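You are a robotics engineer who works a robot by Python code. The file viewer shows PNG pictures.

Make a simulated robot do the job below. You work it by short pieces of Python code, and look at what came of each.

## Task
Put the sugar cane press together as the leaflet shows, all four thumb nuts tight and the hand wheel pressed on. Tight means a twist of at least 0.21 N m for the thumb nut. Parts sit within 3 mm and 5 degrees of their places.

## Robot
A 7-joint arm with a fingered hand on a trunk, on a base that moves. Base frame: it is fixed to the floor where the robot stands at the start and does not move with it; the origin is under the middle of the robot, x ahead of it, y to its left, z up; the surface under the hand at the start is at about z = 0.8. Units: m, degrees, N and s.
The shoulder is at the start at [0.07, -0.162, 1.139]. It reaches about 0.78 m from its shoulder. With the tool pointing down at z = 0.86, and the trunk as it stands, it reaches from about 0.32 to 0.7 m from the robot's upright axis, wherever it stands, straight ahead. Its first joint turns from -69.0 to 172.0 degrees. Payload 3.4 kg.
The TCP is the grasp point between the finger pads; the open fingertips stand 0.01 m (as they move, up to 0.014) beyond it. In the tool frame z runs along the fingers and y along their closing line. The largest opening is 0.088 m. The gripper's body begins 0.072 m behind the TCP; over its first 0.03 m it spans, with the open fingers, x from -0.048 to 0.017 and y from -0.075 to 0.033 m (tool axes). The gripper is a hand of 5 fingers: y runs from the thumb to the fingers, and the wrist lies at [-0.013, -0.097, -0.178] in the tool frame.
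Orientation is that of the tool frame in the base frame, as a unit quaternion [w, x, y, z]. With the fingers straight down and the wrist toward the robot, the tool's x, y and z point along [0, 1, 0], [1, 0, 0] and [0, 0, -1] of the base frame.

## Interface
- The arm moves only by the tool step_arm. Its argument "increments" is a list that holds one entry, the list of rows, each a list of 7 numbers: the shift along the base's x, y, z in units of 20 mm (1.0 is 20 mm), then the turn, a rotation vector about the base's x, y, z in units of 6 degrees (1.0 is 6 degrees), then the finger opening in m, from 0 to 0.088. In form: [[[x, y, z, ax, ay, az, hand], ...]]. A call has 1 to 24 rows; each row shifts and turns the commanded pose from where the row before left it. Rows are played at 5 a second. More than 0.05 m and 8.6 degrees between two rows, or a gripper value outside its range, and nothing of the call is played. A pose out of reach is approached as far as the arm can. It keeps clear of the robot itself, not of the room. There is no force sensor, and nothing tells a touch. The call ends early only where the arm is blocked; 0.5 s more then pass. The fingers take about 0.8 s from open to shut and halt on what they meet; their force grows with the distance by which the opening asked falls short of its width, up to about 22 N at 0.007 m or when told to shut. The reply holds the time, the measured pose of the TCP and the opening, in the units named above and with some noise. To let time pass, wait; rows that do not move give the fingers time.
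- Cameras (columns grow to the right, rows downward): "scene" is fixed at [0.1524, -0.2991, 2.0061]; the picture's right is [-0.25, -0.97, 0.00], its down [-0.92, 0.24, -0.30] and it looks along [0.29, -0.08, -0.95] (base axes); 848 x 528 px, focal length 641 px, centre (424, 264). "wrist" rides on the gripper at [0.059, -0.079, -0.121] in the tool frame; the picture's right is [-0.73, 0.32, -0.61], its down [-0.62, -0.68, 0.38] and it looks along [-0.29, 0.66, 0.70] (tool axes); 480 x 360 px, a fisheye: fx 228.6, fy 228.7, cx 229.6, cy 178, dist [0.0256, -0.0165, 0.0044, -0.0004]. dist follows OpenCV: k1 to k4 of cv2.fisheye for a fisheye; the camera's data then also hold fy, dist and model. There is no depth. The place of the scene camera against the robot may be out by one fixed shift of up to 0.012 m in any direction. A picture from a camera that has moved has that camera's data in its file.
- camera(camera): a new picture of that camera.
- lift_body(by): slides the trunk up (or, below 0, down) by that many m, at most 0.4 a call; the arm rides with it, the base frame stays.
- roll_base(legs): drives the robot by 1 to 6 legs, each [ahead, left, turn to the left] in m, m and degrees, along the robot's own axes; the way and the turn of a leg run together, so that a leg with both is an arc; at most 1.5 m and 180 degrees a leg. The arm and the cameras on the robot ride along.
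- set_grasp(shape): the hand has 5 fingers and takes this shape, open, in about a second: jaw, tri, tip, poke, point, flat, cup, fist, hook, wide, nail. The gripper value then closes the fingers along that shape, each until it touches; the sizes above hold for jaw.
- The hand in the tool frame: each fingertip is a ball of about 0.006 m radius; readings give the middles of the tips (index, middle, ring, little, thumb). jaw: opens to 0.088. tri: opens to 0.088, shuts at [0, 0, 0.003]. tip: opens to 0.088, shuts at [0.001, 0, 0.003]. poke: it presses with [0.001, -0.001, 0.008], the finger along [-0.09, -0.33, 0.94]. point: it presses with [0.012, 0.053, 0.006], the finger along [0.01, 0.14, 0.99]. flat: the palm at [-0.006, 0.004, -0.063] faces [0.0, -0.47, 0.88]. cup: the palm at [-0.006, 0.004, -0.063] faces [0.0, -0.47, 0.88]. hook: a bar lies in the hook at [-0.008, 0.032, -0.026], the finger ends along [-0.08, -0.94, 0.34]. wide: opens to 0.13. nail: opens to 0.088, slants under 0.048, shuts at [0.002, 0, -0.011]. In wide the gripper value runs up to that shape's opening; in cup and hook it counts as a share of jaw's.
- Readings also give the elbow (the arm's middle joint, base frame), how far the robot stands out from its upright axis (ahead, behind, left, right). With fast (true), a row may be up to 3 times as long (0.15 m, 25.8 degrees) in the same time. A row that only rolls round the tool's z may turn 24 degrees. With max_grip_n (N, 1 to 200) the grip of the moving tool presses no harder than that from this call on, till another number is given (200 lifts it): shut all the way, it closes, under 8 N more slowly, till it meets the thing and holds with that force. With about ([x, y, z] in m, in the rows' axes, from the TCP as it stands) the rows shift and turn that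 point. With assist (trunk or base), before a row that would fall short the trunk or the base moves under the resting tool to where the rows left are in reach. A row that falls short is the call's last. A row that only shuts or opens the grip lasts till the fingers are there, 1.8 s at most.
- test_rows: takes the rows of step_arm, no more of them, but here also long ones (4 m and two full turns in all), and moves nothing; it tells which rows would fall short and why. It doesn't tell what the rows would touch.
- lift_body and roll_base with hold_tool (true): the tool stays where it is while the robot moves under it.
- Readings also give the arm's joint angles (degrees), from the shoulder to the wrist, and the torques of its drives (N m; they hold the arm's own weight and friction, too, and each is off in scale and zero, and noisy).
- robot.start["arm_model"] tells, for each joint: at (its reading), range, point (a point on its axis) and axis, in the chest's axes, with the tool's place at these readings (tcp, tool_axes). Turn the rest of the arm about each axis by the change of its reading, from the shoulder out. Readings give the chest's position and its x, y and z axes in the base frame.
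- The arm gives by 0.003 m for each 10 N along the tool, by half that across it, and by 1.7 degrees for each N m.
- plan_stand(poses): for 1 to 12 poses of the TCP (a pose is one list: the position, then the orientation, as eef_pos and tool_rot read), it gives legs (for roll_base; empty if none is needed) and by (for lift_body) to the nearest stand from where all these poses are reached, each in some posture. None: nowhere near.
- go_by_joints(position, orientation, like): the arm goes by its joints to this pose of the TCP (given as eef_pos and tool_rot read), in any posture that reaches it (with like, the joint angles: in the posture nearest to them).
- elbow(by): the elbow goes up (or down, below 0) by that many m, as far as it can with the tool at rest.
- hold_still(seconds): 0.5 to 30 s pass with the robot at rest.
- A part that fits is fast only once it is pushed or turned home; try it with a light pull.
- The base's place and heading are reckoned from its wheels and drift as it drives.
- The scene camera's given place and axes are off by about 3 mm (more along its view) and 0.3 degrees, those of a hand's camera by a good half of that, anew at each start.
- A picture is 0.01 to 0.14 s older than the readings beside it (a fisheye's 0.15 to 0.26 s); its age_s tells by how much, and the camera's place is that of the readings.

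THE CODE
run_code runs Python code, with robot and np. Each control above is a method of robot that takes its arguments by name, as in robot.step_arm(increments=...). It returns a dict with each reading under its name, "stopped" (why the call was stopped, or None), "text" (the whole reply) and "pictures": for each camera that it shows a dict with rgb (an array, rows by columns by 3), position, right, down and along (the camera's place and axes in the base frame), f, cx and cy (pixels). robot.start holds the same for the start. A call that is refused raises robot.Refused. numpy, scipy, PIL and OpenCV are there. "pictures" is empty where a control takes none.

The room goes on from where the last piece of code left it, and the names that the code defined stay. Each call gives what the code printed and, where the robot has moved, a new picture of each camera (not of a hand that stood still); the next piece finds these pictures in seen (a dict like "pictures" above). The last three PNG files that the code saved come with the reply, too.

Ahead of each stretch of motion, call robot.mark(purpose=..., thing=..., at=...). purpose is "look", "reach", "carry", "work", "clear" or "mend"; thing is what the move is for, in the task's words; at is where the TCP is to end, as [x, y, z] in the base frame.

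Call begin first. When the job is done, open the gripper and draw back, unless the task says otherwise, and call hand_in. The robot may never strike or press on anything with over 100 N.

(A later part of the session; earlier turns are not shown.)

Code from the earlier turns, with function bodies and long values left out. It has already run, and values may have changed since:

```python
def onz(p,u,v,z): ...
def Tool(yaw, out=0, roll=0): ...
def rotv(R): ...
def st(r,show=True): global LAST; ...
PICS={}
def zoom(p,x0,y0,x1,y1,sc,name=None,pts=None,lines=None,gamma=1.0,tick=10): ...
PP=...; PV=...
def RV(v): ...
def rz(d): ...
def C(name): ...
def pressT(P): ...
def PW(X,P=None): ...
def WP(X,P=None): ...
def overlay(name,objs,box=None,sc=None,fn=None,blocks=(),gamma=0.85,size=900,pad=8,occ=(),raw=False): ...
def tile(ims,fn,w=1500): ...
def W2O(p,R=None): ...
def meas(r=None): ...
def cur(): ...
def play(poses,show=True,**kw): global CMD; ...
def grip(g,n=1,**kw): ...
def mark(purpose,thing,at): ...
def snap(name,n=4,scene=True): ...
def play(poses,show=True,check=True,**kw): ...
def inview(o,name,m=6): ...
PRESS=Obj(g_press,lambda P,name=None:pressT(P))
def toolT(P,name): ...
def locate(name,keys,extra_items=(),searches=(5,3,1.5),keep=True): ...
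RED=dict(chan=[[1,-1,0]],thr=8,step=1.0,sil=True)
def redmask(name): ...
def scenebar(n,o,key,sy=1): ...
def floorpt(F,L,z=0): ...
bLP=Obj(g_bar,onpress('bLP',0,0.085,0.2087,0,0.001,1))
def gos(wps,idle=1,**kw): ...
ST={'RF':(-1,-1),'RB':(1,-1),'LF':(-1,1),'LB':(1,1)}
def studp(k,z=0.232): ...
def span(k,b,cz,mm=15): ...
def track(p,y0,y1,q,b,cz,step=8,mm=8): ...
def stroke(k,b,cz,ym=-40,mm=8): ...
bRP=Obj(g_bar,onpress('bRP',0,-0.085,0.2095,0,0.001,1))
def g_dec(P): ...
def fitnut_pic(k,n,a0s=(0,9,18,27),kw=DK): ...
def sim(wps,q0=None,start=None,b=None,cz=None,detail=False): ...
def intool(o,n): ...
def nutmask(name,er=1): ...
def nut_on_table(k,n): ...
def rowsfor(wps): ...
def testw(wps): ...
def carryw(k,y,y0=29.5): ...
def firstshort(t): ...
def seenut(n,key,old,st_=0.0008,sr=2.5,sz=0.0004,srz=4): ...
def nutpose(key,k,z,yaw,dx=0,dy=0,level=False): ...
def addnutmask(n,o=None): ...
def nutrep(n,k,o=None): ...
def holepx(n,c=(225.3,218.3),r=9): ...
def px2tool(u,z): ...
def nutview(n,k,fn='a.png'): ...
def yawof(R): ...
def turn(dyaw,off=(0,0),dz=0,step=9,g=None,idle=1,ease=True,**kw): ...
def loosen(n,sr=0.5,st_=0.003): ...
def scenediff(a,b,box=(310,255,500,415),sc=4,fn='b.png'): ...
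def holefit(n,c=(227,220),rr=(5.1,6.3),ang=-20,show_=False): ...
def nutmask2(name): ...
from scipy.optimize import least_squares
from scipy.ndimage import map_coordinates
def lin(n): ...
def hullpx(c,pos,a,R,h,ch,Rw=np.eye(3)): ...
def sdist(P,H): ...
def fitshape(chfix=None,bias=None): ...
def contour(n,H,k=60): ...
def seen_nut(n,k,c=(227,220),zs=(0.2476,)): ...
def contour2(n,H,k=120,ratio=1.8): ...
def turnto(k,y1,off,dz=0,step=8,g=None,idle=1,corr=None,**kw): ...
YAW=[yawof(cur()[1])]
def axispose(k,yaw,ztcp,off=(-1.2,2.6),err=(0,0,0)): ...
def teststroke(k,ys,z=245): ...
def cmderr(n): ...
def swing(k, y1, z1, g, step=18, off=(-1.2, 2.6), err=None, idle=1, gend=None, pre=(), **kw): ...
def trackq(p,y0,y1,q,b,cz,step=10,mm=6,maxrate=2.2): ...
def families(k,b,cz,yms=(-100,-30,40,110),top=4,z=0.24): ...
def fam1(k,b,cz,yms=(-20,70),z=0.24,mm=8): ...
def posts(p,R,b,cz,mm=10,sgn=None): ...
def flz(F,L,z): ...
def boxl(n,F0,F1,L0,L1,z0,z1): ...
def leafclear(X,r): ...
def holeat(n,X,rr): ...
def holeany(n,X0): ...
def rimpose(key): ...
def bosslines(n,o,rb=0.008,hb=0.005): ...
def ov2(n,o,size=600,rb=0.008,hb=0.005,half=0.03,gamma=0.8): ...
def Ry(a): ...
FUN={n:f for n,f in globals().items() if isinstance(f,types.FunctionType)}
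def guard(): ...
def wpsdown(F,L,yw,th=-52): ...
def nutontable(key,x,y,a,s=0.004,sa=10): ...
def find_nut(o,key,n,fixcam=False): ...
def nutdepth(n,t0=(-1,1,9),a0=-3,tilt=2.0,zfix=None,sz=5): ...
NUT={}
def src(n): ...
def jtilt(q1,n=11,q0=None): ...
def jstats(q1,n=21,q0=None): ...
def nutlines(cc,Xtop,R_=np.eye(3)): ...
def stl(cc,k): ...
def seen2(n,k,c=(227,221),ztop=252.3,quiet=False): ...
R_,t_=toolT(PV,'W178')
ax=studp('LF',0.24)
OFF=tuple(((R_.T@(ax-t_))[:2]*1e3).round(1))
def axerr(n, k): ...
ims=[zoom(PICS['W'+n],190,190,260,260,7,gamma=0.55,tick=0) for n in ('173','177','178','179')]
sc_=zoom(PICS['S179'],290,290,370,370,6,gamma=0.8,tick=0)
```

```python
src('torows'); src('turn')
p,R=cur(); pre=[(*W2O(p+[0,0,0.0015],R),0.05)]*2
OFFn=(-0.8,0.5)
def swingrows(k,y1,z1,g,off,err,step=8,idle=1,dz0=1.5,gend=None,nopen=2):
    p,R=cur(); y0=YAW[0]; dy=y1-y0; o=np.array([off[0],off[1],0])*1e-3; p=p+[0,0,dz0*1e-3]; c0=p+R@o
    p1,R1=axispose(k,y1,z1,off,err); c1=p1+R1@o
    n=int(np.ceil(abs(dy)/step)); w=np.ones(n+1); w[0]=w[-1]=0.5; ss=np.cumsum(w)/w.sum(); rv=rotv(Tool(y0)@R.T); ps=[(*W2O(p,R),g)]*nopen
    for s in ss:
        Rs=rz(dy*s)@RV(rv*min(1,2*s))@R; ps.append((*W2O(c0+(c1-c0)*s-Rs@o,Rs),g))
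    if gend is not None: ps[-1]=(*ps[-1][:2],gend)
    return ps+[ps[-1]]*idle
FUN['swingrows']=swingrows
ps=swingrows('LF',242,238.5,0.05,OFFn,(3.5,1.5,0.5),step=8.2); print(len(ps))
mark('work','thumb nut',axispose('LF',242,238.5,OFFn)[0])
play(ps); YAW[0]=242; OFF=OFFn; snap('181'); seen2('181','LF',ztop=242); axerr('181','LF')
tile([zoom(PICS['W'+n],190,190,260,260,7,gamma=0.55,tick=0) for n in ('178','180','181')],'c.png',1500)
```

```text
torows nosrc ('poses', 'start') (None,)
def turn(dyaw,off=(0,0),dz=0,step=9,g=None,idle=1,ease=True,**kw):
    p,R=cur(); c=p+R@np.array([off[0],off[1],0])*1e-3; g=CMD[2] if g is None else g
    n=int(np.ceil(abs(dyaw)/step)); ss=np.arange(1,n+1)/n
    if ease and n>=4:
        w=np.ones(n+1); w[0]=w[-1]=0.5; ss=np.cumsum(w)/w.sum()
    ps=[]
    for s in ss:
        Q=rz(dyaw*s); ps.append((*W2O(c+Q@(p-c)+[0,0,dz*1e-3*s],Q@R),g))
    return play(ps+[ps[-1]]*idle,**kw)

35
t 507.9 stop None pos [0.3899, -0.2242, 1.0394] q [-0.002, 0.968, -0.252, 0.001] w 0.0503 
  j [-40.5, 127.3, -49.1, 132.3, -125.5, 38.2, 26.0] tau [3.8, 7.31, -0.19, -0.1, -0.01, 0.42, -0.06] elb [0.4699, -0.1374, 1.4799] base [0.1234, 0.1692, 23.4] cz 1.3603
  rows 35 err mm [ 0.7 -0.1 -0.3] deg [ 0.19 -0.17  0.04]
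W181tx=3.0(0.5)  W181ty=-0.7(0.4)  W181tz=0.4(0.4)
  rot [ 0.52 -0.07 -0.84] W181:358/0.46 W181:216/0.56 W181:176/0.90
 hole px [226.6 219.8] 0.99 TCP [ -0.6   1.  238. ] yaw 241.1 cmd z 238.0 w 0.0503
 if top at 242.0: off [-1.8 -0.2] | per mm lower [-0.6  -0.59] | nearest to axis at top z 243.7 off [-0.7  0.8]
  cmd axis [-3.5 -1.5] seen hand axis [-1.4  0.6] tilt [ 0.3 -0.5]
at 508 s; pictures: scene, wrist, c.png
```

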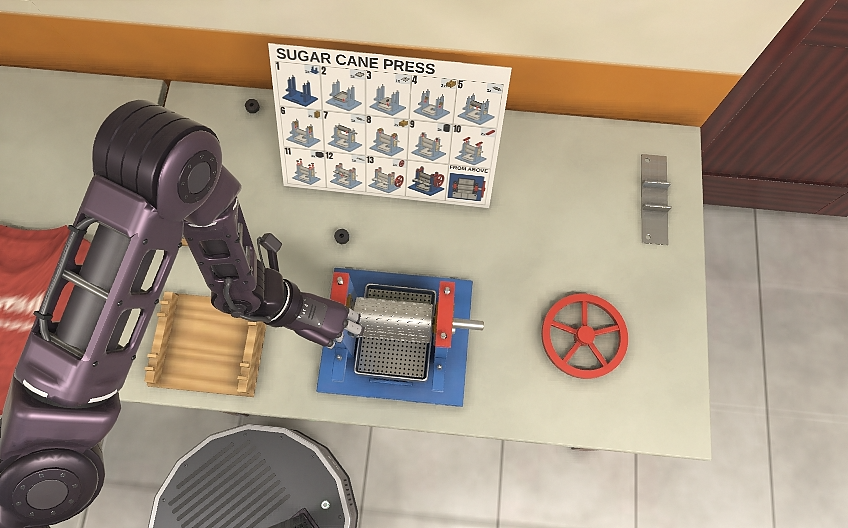

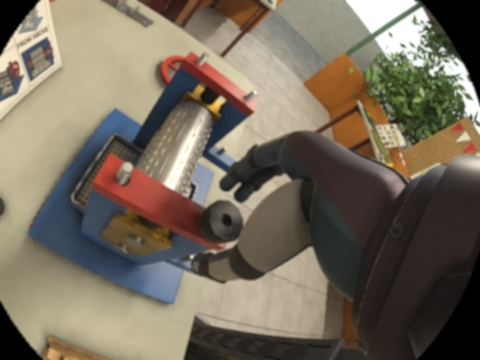

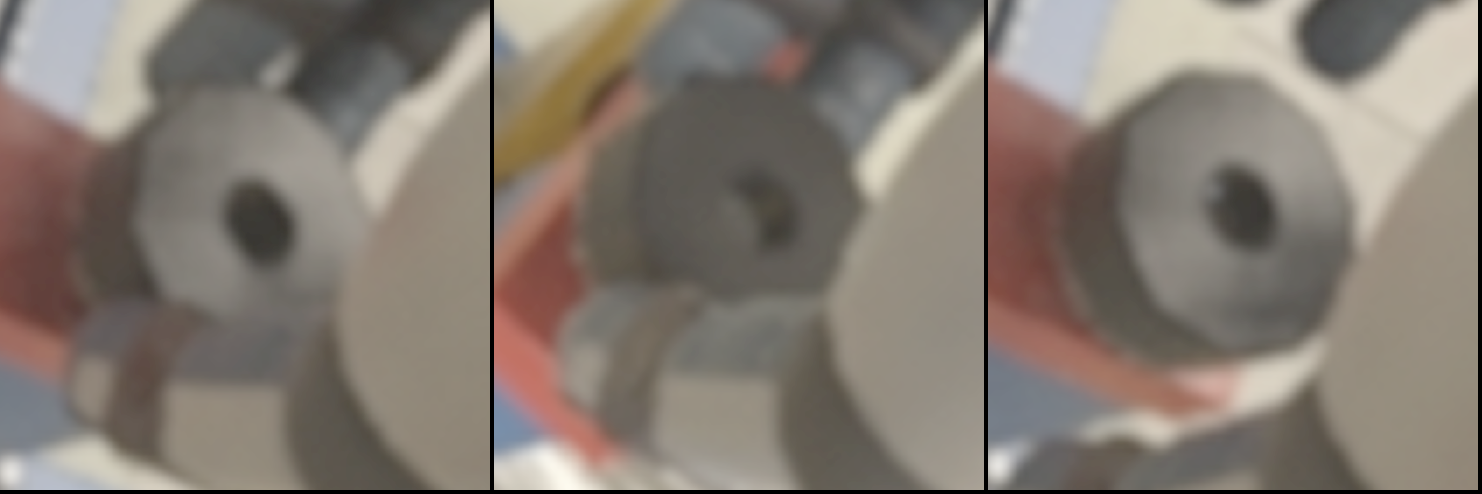

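```python
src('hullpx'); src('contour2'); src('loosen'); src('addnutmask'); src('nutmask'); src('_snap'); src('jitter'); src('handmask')
snap('182',n=6); seen2('182','LF',ztop=242); axerr('182','LF')
```

```text
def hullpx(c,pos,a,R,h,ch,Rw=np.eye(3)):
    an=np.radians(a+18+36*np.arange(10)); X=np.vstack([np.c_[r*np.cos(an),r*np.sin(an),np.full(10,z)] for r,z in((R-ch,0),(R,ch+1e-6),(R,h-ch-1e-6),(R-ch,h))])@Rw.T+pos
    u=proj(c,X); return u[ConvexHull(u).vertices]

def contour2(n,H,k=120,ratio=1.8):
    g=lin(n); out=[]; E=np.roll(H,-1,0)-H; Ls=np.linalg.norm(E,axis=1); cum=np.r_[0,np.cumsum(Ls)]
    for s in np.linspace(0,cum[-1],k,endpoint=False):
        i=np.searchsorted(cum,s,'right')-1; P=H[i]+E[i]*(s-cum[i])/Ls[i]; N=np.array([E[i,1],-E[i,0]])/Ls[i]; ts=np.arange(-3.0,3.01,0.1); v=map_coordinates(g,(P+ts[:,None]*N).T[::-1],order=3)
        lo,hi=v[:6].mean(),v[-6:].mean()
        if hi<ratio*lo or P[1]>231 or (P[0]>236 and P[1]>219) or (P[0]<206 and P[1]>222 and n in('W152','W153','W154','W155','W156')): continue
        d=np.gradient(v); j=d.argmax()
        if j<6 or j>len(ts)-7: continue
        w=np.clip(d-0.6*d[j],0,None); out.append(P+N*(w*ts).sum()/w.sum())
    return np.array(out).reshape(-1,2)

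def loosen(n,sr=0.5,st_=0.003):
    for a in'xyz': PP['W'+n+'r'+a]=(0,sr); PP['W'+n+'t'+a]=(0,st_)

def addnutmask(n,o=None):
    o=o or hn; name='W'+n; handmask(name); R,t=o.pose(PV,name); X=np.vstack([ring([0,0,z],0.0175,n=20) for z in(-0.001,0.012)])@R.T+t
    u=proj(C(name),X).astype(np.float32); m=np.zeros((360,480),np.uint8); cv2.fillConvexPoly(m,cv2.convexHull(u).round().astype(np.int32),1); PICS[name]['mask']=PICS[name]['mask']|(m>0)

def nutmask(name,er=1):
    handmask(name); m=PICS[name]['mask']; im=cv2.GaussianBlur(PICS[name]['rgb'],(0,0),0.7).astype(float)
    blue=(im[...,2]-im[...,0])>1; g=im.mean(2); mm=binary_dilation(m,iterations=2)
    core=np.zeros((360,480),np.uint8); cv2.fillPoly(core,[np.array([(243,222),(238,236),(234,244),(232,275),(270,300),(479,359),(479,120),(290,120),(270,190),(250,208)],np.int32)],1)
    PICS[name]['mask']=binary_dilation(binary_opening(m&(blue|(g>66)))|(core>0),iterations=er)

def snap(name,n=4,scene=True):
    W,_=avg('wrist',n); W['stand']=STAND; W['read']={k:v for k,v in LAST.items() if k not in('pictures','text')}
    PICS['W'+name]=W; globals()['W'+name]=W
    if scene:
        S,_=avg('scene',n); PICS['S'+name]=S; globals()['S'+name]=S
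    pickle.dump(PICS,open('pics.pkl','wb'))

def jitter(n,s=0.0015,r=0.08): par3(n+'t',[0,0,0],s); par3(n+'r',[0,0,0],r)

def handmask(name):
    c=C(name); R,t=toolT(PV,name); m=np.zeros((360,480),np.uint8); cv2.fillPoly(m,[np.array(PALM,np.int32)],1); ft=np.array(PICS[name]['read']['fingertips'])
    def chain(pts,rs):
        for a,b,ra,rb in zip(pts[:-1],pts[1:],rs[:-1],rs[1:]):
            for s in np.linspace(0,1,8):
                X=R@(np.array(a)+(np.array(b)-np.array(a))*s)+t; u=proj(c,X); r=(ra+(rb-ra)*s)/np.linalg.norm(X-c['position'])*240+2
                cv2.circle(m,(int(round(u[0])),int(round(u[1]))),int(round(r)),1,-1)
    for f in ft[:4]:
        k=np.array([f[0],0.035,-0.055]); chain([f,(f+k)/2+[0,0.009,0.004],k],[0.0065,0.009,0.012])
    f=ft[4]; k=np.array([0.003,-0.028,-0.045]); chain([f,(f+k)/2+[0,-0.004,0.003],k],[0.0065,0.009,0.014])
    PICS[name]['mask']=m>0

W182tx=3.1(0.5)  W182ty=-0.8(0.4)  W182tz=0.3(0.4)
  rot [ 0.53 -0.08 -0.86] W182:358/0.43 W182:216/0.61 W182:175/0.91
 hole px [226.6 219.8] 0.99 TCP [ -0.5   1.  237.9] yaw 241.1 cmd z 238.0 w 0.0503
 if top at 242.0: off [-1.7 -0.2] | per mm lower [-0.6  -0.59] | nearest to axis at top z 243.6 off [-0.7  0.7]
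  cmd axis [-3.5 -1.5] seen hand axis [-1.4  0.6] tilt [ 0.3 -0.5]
at 508 s; pictures: none, as the robot has not moved
```

```python
a_=overlay('W178',[PRESS,bLP,bRP],box=(80,130,260,280),sc=5); b_=overlay('W182',[PRESS,bLP,bRP],box=(80,130,260,280),sc=5)
tile([a_,b_],'c.png',1820)
```

```text
at 508 s; pictures: c.png
```

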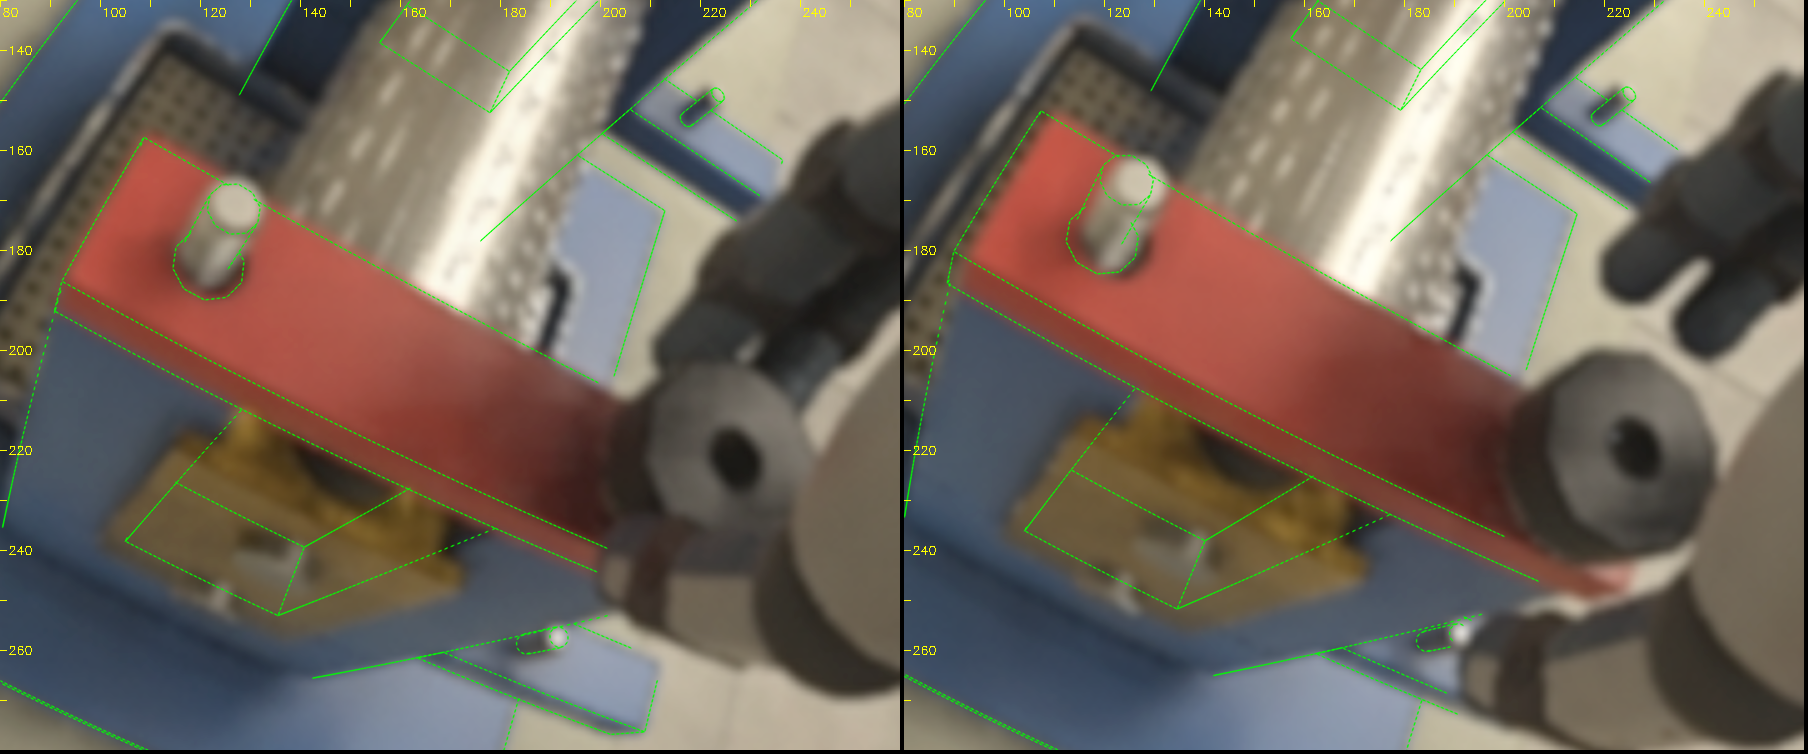

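```python
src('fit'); print(PP.get('st16x'),[k for k in PV if k.startswith('st16')],[round(PV[k],4) for k in PV if k.startswith('st16')])
for n in ('178','182'):
    for a in 'xyz': PV['W'+n+'r'+a]=0.; PV['W'+n+'t'+a]=0.
    PV['W'+n+'tx']=0.0036; loosen(n,0.3,0.003)
    locate('W'+n,['press'],extra_items=[(o,'W'+n,RED) for o in(bLP,bRP)],searches=(4,4,3,3,2,2,1.5),keep=False)
a_=overlay('W178',[PRESS,bLP,bRP],box=(20,40,270,310),sc=3.5); b_=overlay('W182',[PRESS,bLP,bRP],box=(20,40,270,310),sc=3.5)
tile([a_,b_],'c.png',1820)
```

```text
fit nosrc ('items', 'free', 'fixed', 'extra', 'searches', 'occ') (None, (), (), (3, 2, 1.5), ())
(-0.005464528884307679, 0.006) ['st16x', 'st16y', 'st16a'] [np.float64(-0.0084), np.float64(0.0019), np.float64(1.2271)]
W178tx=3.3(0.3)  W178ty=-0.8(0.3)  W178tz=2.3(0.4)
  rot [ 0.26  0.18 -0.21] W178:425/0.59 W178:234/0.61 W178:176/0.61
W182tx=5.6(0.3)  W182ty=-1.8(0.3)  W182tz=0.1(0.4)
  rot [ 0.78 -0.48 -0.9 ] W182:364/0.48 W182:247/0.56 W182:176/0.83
at 508 s; pictures: c.png
```

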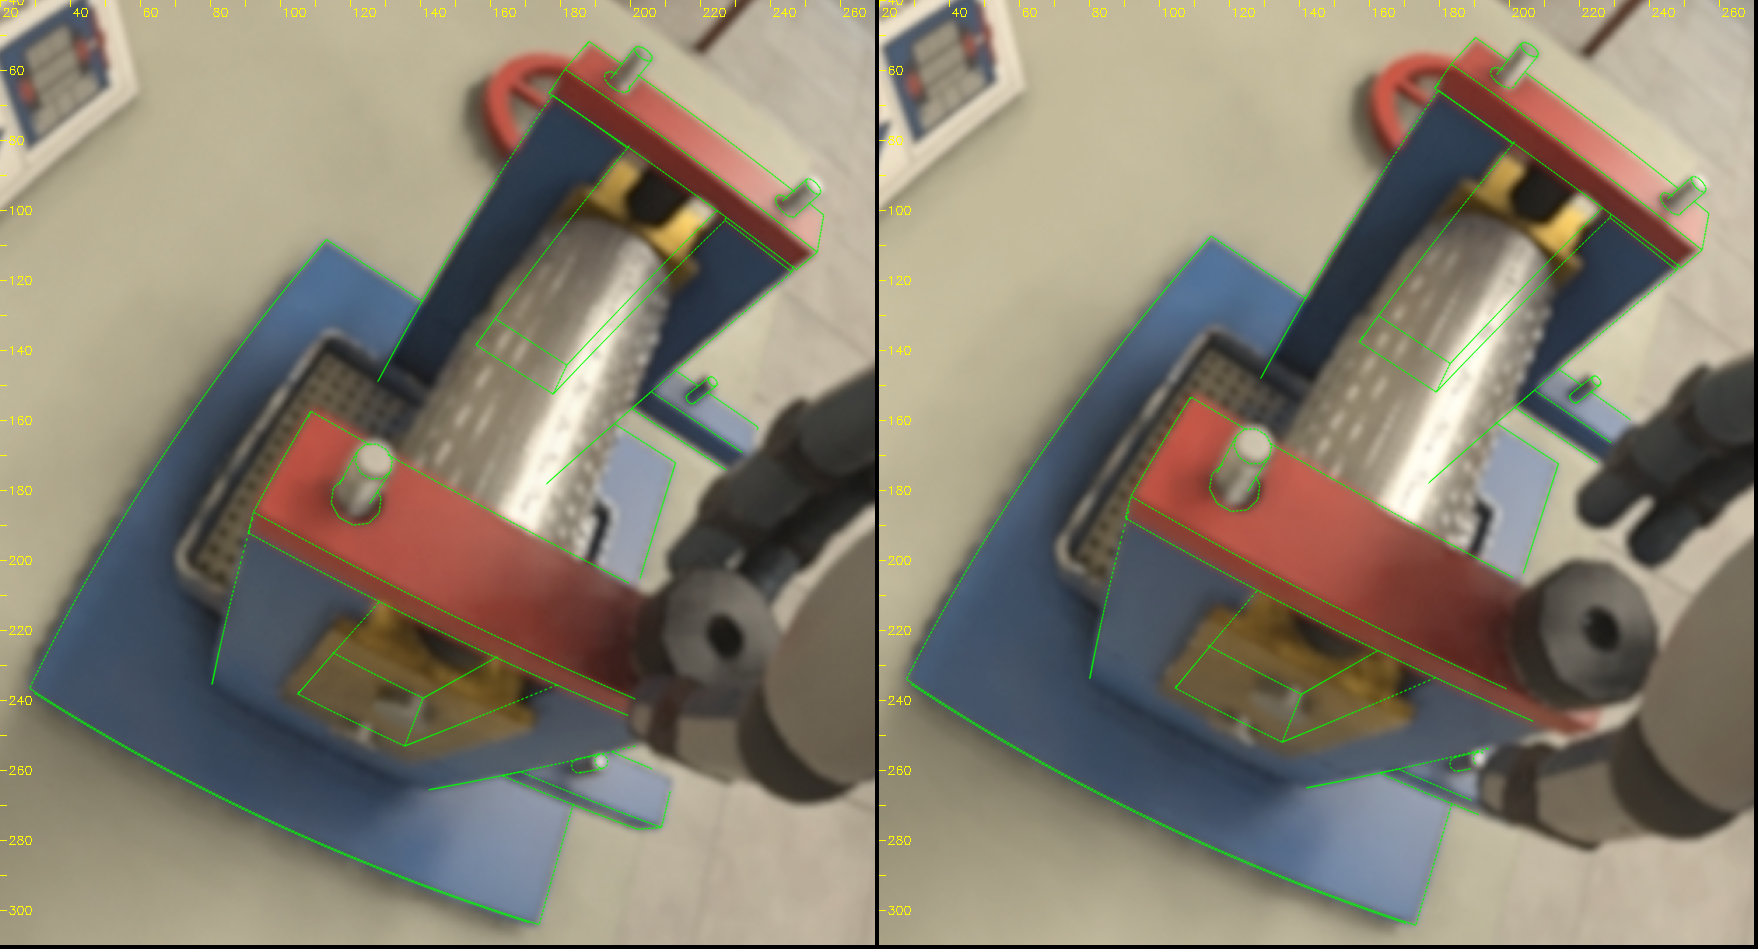

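```python
def nuttop(n,k,c=(227,221)):
    u,s=holefit(n,c); cc=C('W'+n); s0=np.array([ST[k][0]*0.0361,ST[k][1]*0.085]); R,t=toolT(PV,'W'+n)
    P=lambda z:(WP(onz(cc,u[0],u[1],PW([0,0,z*1e-3])[2]))[:2]-s0)*1e3
    a=P(242); d=P(241)-a; zc=242+(a@d)/(d@d)
    print(' ',n,'hole px',u,s,'nut top z',round(zc,1),'off',P(zc).round(1),'| TCP',((WP(t)-[*s0,0])*1e3).round(1),'yaw',round(yawof(R)%360,1),'cmd z',round(WP(cur()[0])[2]*1e3,1),'w',LAST['gripper_width']); return zc
def seen2(n,k,c=(227,221),extra=(),mask=True,**kw):
    if mask: addnutmask(n)
    PV['W'+n+'tx']=0.003; loosen(n,0.5,0.004)
    locate('W'+n,['press'],extra_items=[(o,'W'+n,RED) for o in(bLP,bRP) if inview(o,'W'+n)]+list(extra),searches=(5,4,4,3,3,2,2,1.5),keep=False)
    return nuttop(n,k,c)
FUN['seen2']=seen2; FUN['nuttop']=nuttop
for n in ('177','178','179','180','182'): seen2(n,'LF'); axerr(n,'LF')
```

```text
W177tx=3.7(0.3)  W177ty=0.0(0.3)  W177tz=2.0(0.4)
  rot [ 0.25  0.18 -0.09] W177:467/0.64 W177:238/0.52 W177:175/0.74
  177 hole px [226.6 221.4] 1.0 nut top z 244.6 off [ 0.5 -0.5] | TCP [  3.2   0.7 242.5] yaw 240.0 cmd z 238.0 w 0.0503
  cmd axis [-3.5 -1.5] seen hand axis [2.3 0.3] tilt [ 0.3 -0.1]
W178tx=3.3(0.3)  W178ty=-0.9(0.3)  W178tz=2.3(0.4)
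  rot [ 0.27  0.19 -0.22] W178:427/0.58 W178:234/0.58 W178:177/0.63
  178 hole px [227.2 221.6] 1.0 nut top z 243.3 off [-0.1  0.1] | TCP [  2.5   0.8 240.2] yaw 240.0 cmd z 238.0 w 0.0503
  cmd axis [-3.5 -1.5] seen hand axis [1.6 0.4] tilt [ 0.3 -0.2]
W179tx=4.0(0.5)  W179ty=0.3(0.4)  W179tz=0.5(0.3)
  rot [-0.5   0.63  0.94] W179:309/0.39 W179:230/0.56
  179 hole px [230.2 219.8] 0.77 nut top z 243.9 off [-0.9 -0.2] | TCP [ -0.9  -3.5 238.2] yaw 121.7 cmd z 238.0 w 0.0503
  cmd axis [-3.5 -1.5] seen hand axis [-0.8 -2.6] tilt [ 0.1 -0.3]
W180tx=2.1(0.5)  W180ty=-3.3(0.4)  W180tz=-0.0(0.4)
  rot [-1.5   0.89  1.25] W180:506/0.42 W180:47/0.21 W180:125/0.98
  180 hole px [229.8 220. ] 0.73 nut top z 243.8 off [-0.2 -0.4] | TCP [ -1.6   1.3 237.3] yaw 352.3 cmd z 238.0 w 0.0503
  cmd axis [-3.5 -1.5] seen hand axis [-1.   0.6] tilt [ 0.5 -0.1]
W182tx=5.8(0.3)  W182ty=-2.0(0.3)  W182tz=-0.0(0.4)
  rot [ 0.82 -0.53 -0.96] W182:369/0.44 W182:247/0.55 W182:176/0.85
  182 hole px [226.6 219.8] 0.99 nut top z 242.1 off [-0.  0.] | TCP [  1.2   1.2 238.1] yaw 240.7 cmd z 238.0 w 0.0503
  cmd axis [-3.5 -1.5] seen hand axis [0.3 0.9] tilt [ 0.2 -0.1]
at 508 s; pictures: none, as the robot has not moved
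```

```python
def rollrows(dy,step,g,idle=1):
    n=int(np.ceil(abs(dy)/step)); w=np.ones(n+1); w[0]=w[-1]=0.5; d=w/w.sum()*dy
    return [[0,0,0,0,0,float(x/6),float(g)] for x in d]+[[0,0,0,0,0,0,float(g)]]*idle
def roll(dy,step=12,g=None,off=None,idle=1,pre=(),show=True,**kw):
    # pure roll about the vertical through the nut's axis (tool offset off, mm)
    off=OFF if off is None else off; g=CMD[2] if g is None else g; o=CMD[1]@np.array([off[0],off[1],0])*1e-3
    rows=list(pre)+rollrows(dy,step,g,idle); assert len(rows)<=24,len(rows)
    t=robot.test_rows(increments=[rows])['text']
    if not t.startswith('every row'): print(t); raise RuntimeError('short')
    r=robot.step_arm(increments=[rows],about=[float(x) for x in o],**kw); st(r,False)
    sh=np.sum([x[:3] for x in rows],axis=0)*0.02
    c=CMD[0]+o+sh; CMD[1]=rz(dy)@CMD[1]; CMD[0]=c-rz(dy)@o; CMD[2]=g; YAW[0]+=dy; pm,Rm=meas()
    if show: print('t',r['time_s'],'stop',r['stopped'],'w',r['gripper_width'],'j',np.round(r['joint angles']).astype(int).tolist(),'tau',r['joint torques'],'err',((pm-CMD[0])*1e3).round(1),np.degrees(rotv(Rm@CMD[1].T)).round(1))
    return r
FUN['roll']=roll; FUN['rollrows']=rollrows
print(CMD[1][:,2])
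mark('work','thumb nut',cur()[0])
grip(0.0,n=3,max_grip_n=12)
r=roll(-252,step=12.6,pre=[[0,0,-0.04,0,0,0,0.0]]); print(r['text'][:300]); snap('183'); seen2('183','LF'); axerr('183','LF')
tile([zoom(PICS['W'+n],190,190,260,260,7,gamma=0.55,tick=0) for n in ('180','183')],'c.png',1500)
```

```text
[ 0.  0. -1.]
t 510.2 stop None pos [0.3886, -0.2243, 1.0383] q [-0.002, 0.967, -0.253, 0.001] w 0.0232 
  j [-40.5, 127.1, -49.0, 132.2, -125.5, 38.4, 26.1] tau [4.92, 8.04, 0.31, 0.15, -0.15, 0.14, -0.02] elb [0.4681, -0.1395, 1.4789] base [0.1234, 0.1691, 23.4] cz 1.3603
  rows 3 err mm [-0.6 -0.2 -1.4] deg [ 0.19 -0.17 -0.1 ]
t 515.1 stop None w 0.0221 j [22, 120, -118, 128, 120, 44, -13] tau [-2.55, 10.88, -0.85, -0.21, -0.06, -0.09, -0.03] err [-1.3 -1.2 -1. ] [ 0.2  0.1 -0.1]
time_s: 515.1
eef_pos: [0.3866, -0.2245, 1.0379]
tool_rot: [-0.002, 0.773, 0.634, 0.001]
gripper_width: 0.0221
shape: tri
fingertips: [[0.0086, 0.0169, 0.0037], [-0.008, 0.0153, 0.0032], [-0.0204, -0.0045, -0.0543], [-0.0319, -0.0047, -0.0588], [0.0014, -0.0171, 0.0014]]
joint angles: [22.0, 120.2, 
W183tx=3.9(0.5)  W183ty=-1.1(0.4)  W183tz=0.0(0.4)
  rot [-0.25 -0.    0.32] W183:531/0.35 W183:63/0.24 W183:116/0.94
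  183 hole px [227.4 218. ] 0.61 nut top z 243.7 off [-0.4 -0.9] | TCP [ -1.   -1.6 236.4] yaw 350.4 cmd z 237.2 w 0.0221
  cmd axis [-3.5 -1.5] seen hand axis [-0.4 -2.3] tilt [0.1 0.1]
at 515 s; pictures: scene, wrist, c.png
```

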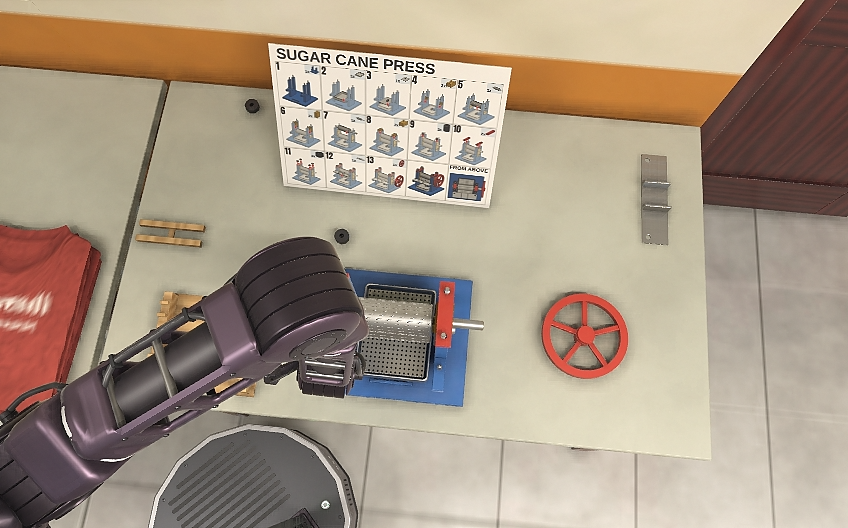

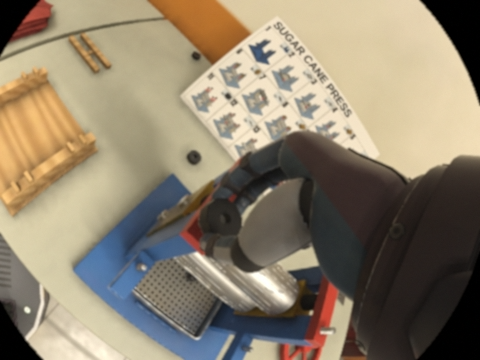

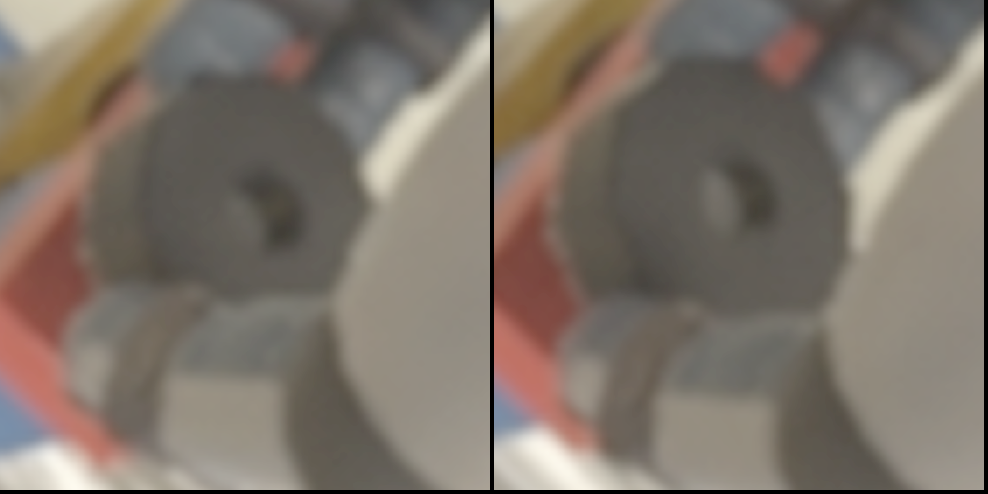

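```python
def back(dy=252,g=0.048,step=14): return roll(dy,step=step,g=g,pre=[[0,0,0,0,0,0,g]])
back(); snap('184'); z=seen2('184','LF'); axerr('184','LF')
tile([zoom(PICS['W'+n],190,190,260,260,7,gamma=0.55,tick=0) for n in ('182','184')],'c.png',1500)
```

```text
t 520.3 stop None w 0.0492 j [-41, 127, -49, 132, -126, 38, 27] tau [4.66, 7.37, -0.22, 0.17, -0.02, 0.44, 0.06] err [-0.6  1.9 -0.5] [-0.  -0.1  0. ]
W184tx=4.5(0.3)  W184ty=-1.7(0.3)  W184tz=1.3(0.4)
  rot [ 0.7  -0.32 -0.62] W184:358/0.44 W184:247/0.62 W184:173/0.76
  184 hole px [224.  220.6] 0.8 nut top z 239.8 off [-0.4  0.4] | TCP [  0.2   1.2 237.8] yaw 241.1 cmd z 237.2 w 0.0492
  cmd axis [-3.5 -1.5] seen hand axis [-0.7  0.9] tilt [ 0.2 -0.2]
at 520 s; pictures: scene, wrist, c.png
```

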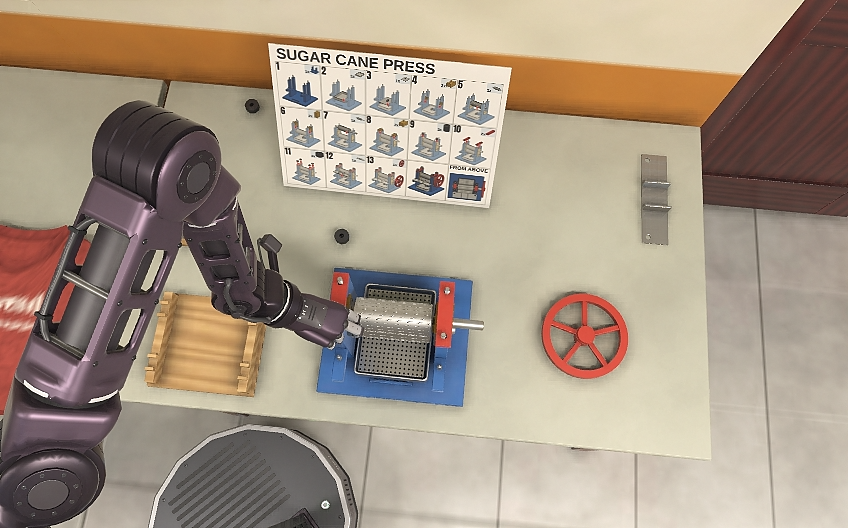

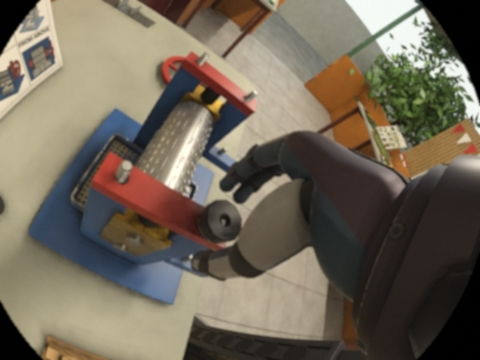

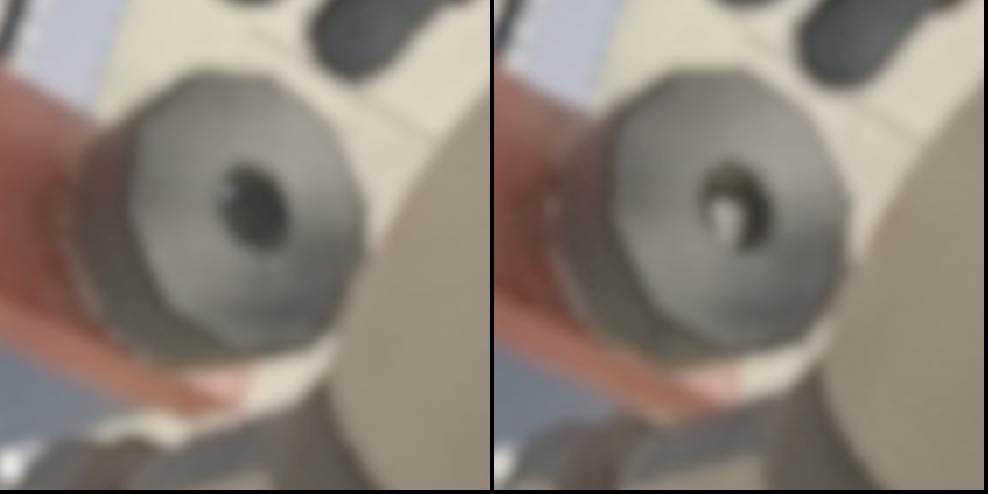

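```python
def stroke(dy=-252,dz0=-1.5,dz1=-0.8,force=12,step=12.6,nwait=2,lat=(0,0)):
    d=pressT(PV)[0]@np.array([lat[0],lat[1],dz0])*1e-3; p,R=cur()
    play([(*W2O(p+d,R),0.0)]+[(*W2O(p+d,R),0.0)]*nwait,check=False,show=False,max_grip_n=force); print('closed w',LAST['gripper_width'])
    return roll(dy,step=step,g=0.0,pre=[[0,0,dz1/20,0,0,0,0.0]])
FUN['stroke']=stroke
stroke(dz0=-1.5,dz1=-1.0,force=14,lat=(0.5,-0.5)); snap('185'); z=seen2('185','LF'); axerr('185','LF')
tile([zoom(PICS['W'+n],190,190,260,260,7,gamma=0.55,tick=0) for n in ('183','185')],'c.png',1500)
```

```text
closed w 0.0243
t 526.3 stop None w 0.0183 j [21, 119, -118, 128, 121, 46, -12] tau [-2.77, 11.74, -0.79, -2.23, 0.64, 0.65, -0.13] err [0.3 1.7 0. ] [ 0.1 -0.3 -0.4]
W185tx=3.3(0.4)  W185ty=-1.8(0.4)  W185tz=-0.2(0.4)
  rot [-0.3   0.34  0.18] W185:618/0.45 W185:45/0.23 W185:118/0.99
  185 hole px [232. 226.] 0.5 nut top z 242.9 off [-2.4 -4.2] | TCP [ -0.4   0.5 234.7] yaw 350.2 cmd z 234.7 w 0.0183
  cmd axis [-3. -2.] seen hand axis [ 0.2 -0.2] tilt [ 0.2 -0.2]
at 526 s; pictures: scene, wrist, c.png
```

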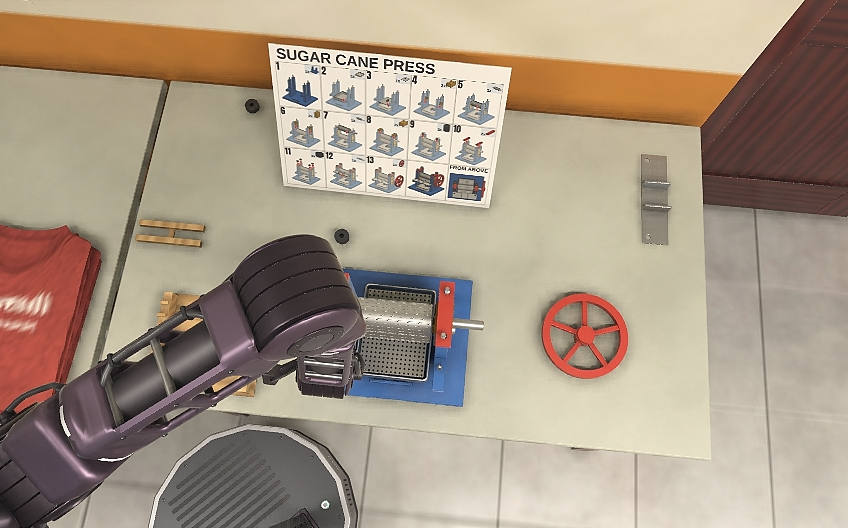

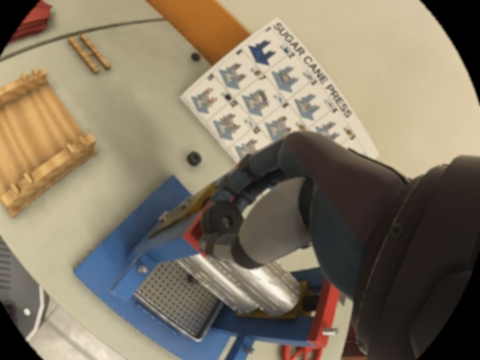

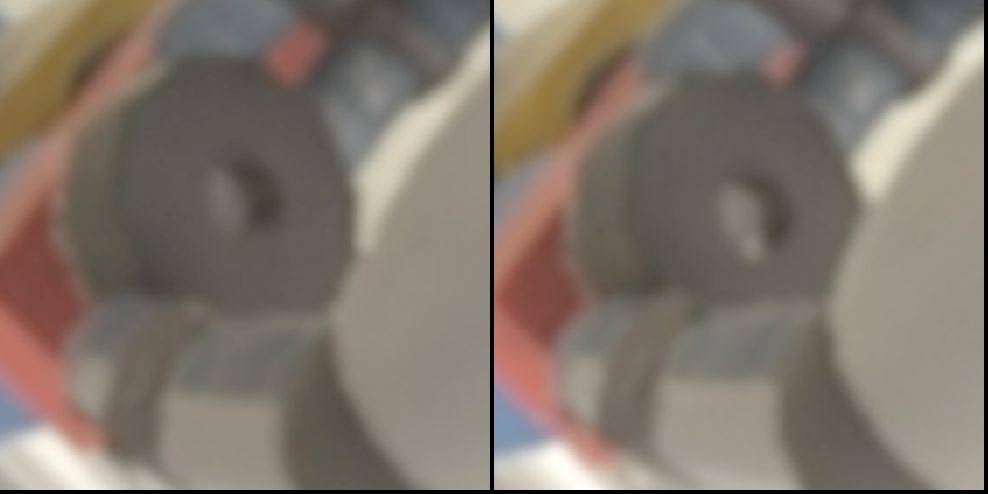

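```python
back(); snap('186'); z=seen2('186','LF'); axerr('186','LF')
tile([zoom(PICS['W'+n],190,190,260,260,7,gamma=0.55,tick=0) for n in ('182','184','186')],'c.png',1500)
```

```text
t 531.8 stop None w 0.0492 j [-43, 127, -48, 132, -126, 38, 27] tau [5.0, 6.85, -0.54, 0.05, 0.14, 0.33, -0.05] err [ 0.3  2.3 -0.3] [ 0.2 -0.2  0.3]
W186tx=4.2(0.3)  W186ty=-1.2(0.3)  W186tz=1.5(0.4)
  rot [ 0.16  0.15 -0.33] W186:359/0.52 W186:249/0.58 W186:171/0.74
  186 hole px [232.  218.2] 0.42 nut top z 243.9 off [-0.2  0.2] | TCP [  1.3   1.2 234.3] yaw 241.9 cmd z 234.7 w 0.0492
  cmd axis [-3. -2.] seen hand axis [0.4 0.8] tilt [ 0.3 -0.2]
at 532 s; pictures: scene, wrist, c.png
```

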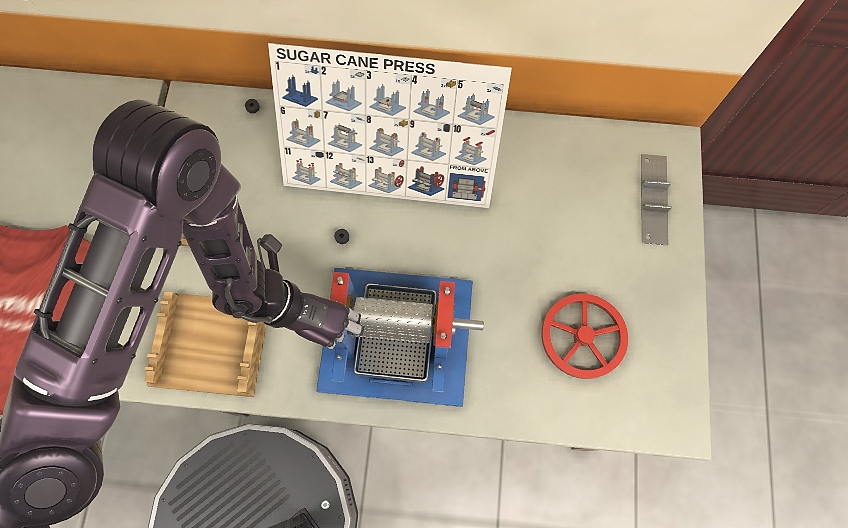

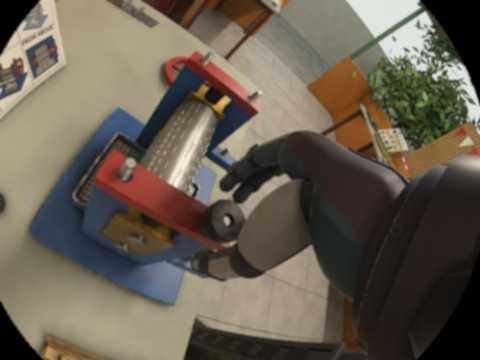

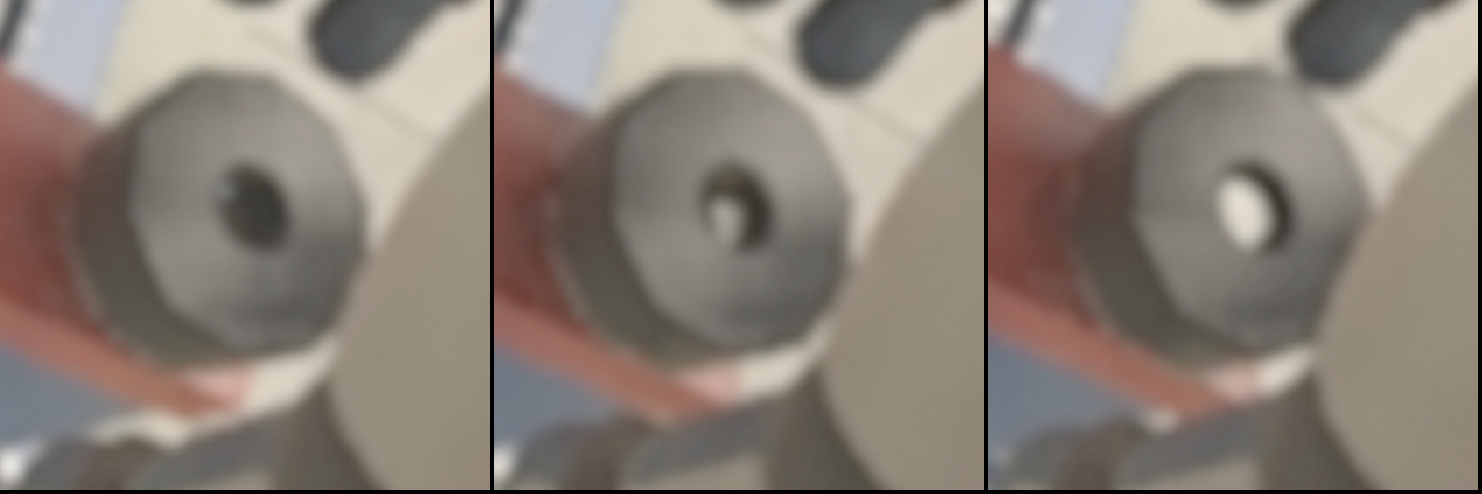

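```python
def contour3(n,H,k=150,ratio=1.5,excl=None):
    g=lin(n); out=[]; E=np.roll(H,-1,0)-H; Ls=np.linalg.norm(E,axis=1); cum=np.r_[0,np.cumsum(Ls)]
    for s in np.linspace(0,cum[-1],k,endpoint=False):
        i=np.searchsorted(cum,s,'right')-1; P=H[i]+E[i]*(s-cum[i])/Ls[i]; N=np.array([E[i,1],-E[i,0]])/Ls[i]; ts=np.arange(-3.0,3.01,0.1); v=map_coordinates(g,(P+ts[:,None]*N).T[::-1],order=3)
        lo,hi=v[:6].mean(),v[-6:].mean()
        if hi<ratio*lo or (P[0]>238 and P[1]>217) or (excl is not None and excl(P)): continue
        d=np.gradient(v); j=d.argmax()
        if j<6 or j>len(ts)-7: continue
        w=np.clip(d-0.6*d[j],0,None); out.append(P+N*(w*ts).sum()/w.sum())
    return np.array(out).reshape(-1,2)
def nutfit(n,k,z0=240,excl=None,show_=True):
    name='W'+n; c=C(name); Rp_,tp_=pressT(PV); s0=np.array([ST[k][0]*0.0361,ST[k][1]*0.085]); best=None
    def geo(x): return hullpx(c,PW([s0[0]+x[2]*1e-3,s0[1]+x[3]*1e-3,(x[0]-11.2)*1e-3]),x[1],0.0149,0.0112,0.0002,np.eye(3))
    for a0 in (0,12,24):
        x=np.array([z0,a0,0,0.])
        for it in range(4):
            P=contour3(name,geo(x),excl=excl)
            r=least_squares(lambda x:np.r_[sdist(P,geo(x))+0.09,x[2:]/0.3*0.5],x,loss='soft_l1',f_scale=0.3); x=r.x
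        sc=np.mean(r.fun**2)
        if best is None or sc<best[0]: best=(sc,x,P)
    sc,x,P=best; R,t=toolT(PV,name); H=geo(x)
    print(' ',n,'nut top z %.1f  flats %.1f (mod 36; vs tool %.1f)'%(x[0],x[1]%36,(x[1]-yawof(R)+18)%36-18),'off',x[2:].round(1),len(P),'rms %.2f'%np.sqrt(sc))
    NUT[n]=x; return zoom(PICS[name],190,190,260,260,7,lines=[np.vstack([H,H[:1]])],pts=P,gamma=0.6,tick=0)
FUN['nutfit']=nutfit; FUN['contour3']=contour3
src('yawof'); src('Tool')
tile([nutfit(n,'LF') for n in ('182','184','186')],'c.png',1500)
```

```text
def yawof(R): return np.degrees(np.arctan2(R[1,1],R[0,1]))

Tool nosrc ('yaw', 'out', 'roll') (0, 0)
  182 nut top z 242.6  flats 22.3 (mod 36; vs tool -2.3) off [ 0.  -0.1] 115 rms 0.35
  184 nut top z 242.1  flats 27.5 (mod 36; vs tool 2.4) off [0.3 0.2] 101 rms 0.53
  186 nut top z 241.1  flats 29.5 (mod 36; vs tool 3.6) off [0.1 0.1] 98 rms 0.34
at 532 s; pictures: c.png
```

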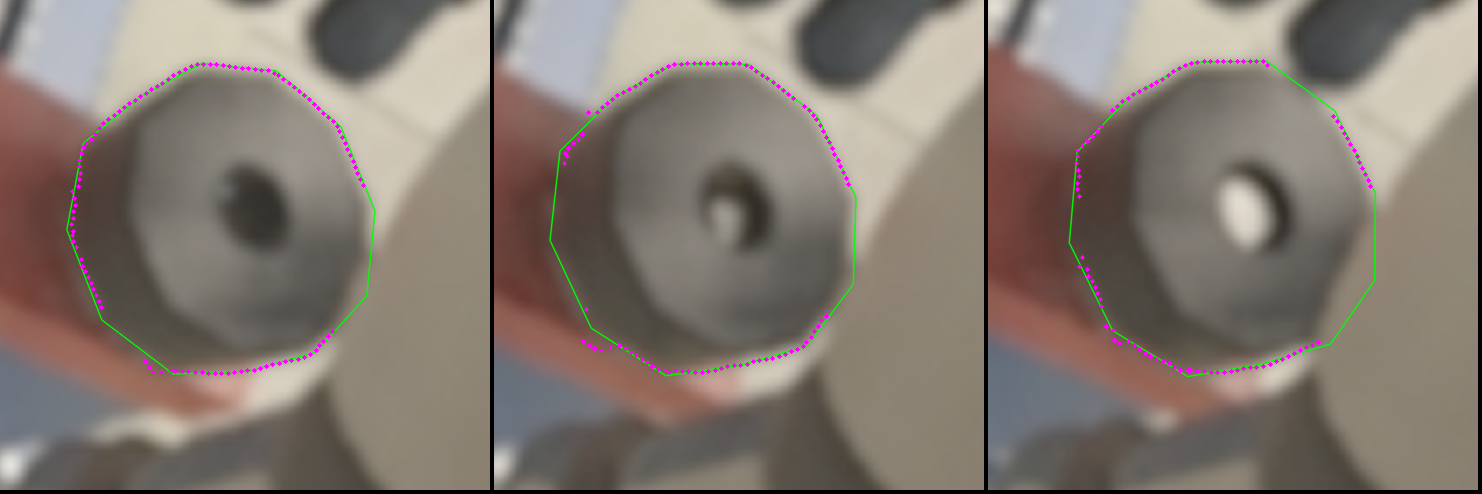

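```python
PN=[186]
def nxt(): PN[0]+=1; return str(PN[0])
def cycle(k,dy=270,dz0=0,dz1=-0.8,force=14,lat=(0,0),z0=240,extra=(),step=13.5,bstep=15):
    stroke(-dy,dz0=dz0,dz1=dz1,force=force,lat=lat,step=step); n1=nxt(); snap(n1,n=2,scene=False)
    a=zoom(PICS['W'+n1],190,190,260,260,7,gamma=0.55,tick=0)
    back(dy,step=bstep); n=nxt(); snap(n,scene=False); seen2(n,k,extra=extra); axerr(n,k); b=nutfit(n,k,z0)
    return [a,b]
FUN['cycle']=cycle; FUN['nxt']=nxt; FUN['back']=back; FUN['axerr']=axerr
tile(cycle('LF',dz0=0.8,dz1=-0.6),'c.png',1500)
```

```text
closed w 0.0208
t 538.9 stop None w 0.0191 j [20, 119, -114, 134, 142, 51, -15] tau [-2.11, 12.8, -0.57, -1.12, 0.44, 0.97, -0.05] err [-0.6  1.8 -1. ] [ 0.5  0.3 -0.4]
t 544.1 stop None w 0.0496 j [-40, 127, -49, 132, -125, 38, 26] tau [4.55, 7.39, -0.56, 0.46, 0.09, 0.41, 0.04] err [-0.5  0.3  1.6] [-0.  -0.1  0.2]
W188tx=5.0(0.3)  W188ty=-3.8(0.3)  W188tz=2.6(0.4)
  rot [ 1.69 -0.92 -1.69] W188:408/0.65 W188:246/0.47 W188:176/0.66
  188 hole px [231.6 222.6] 0.37 nut top z 244.8 off [-1.8  2.1] | TCP [  1.2   0.9 236.8] yaw 239.7 cmd z 234.9 w 0.0496
  cmd axis [-3. -2.] seen hand axis [0.3 0.6] tilt [ 0.3 -0.1]
  188 nut top z 240.6  flats 6.1 (mod 36; vs tool -17.6) off [0.  0.2] 104 rms 0.39
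at 544 s; pictures: scene, wrist, c.png
```

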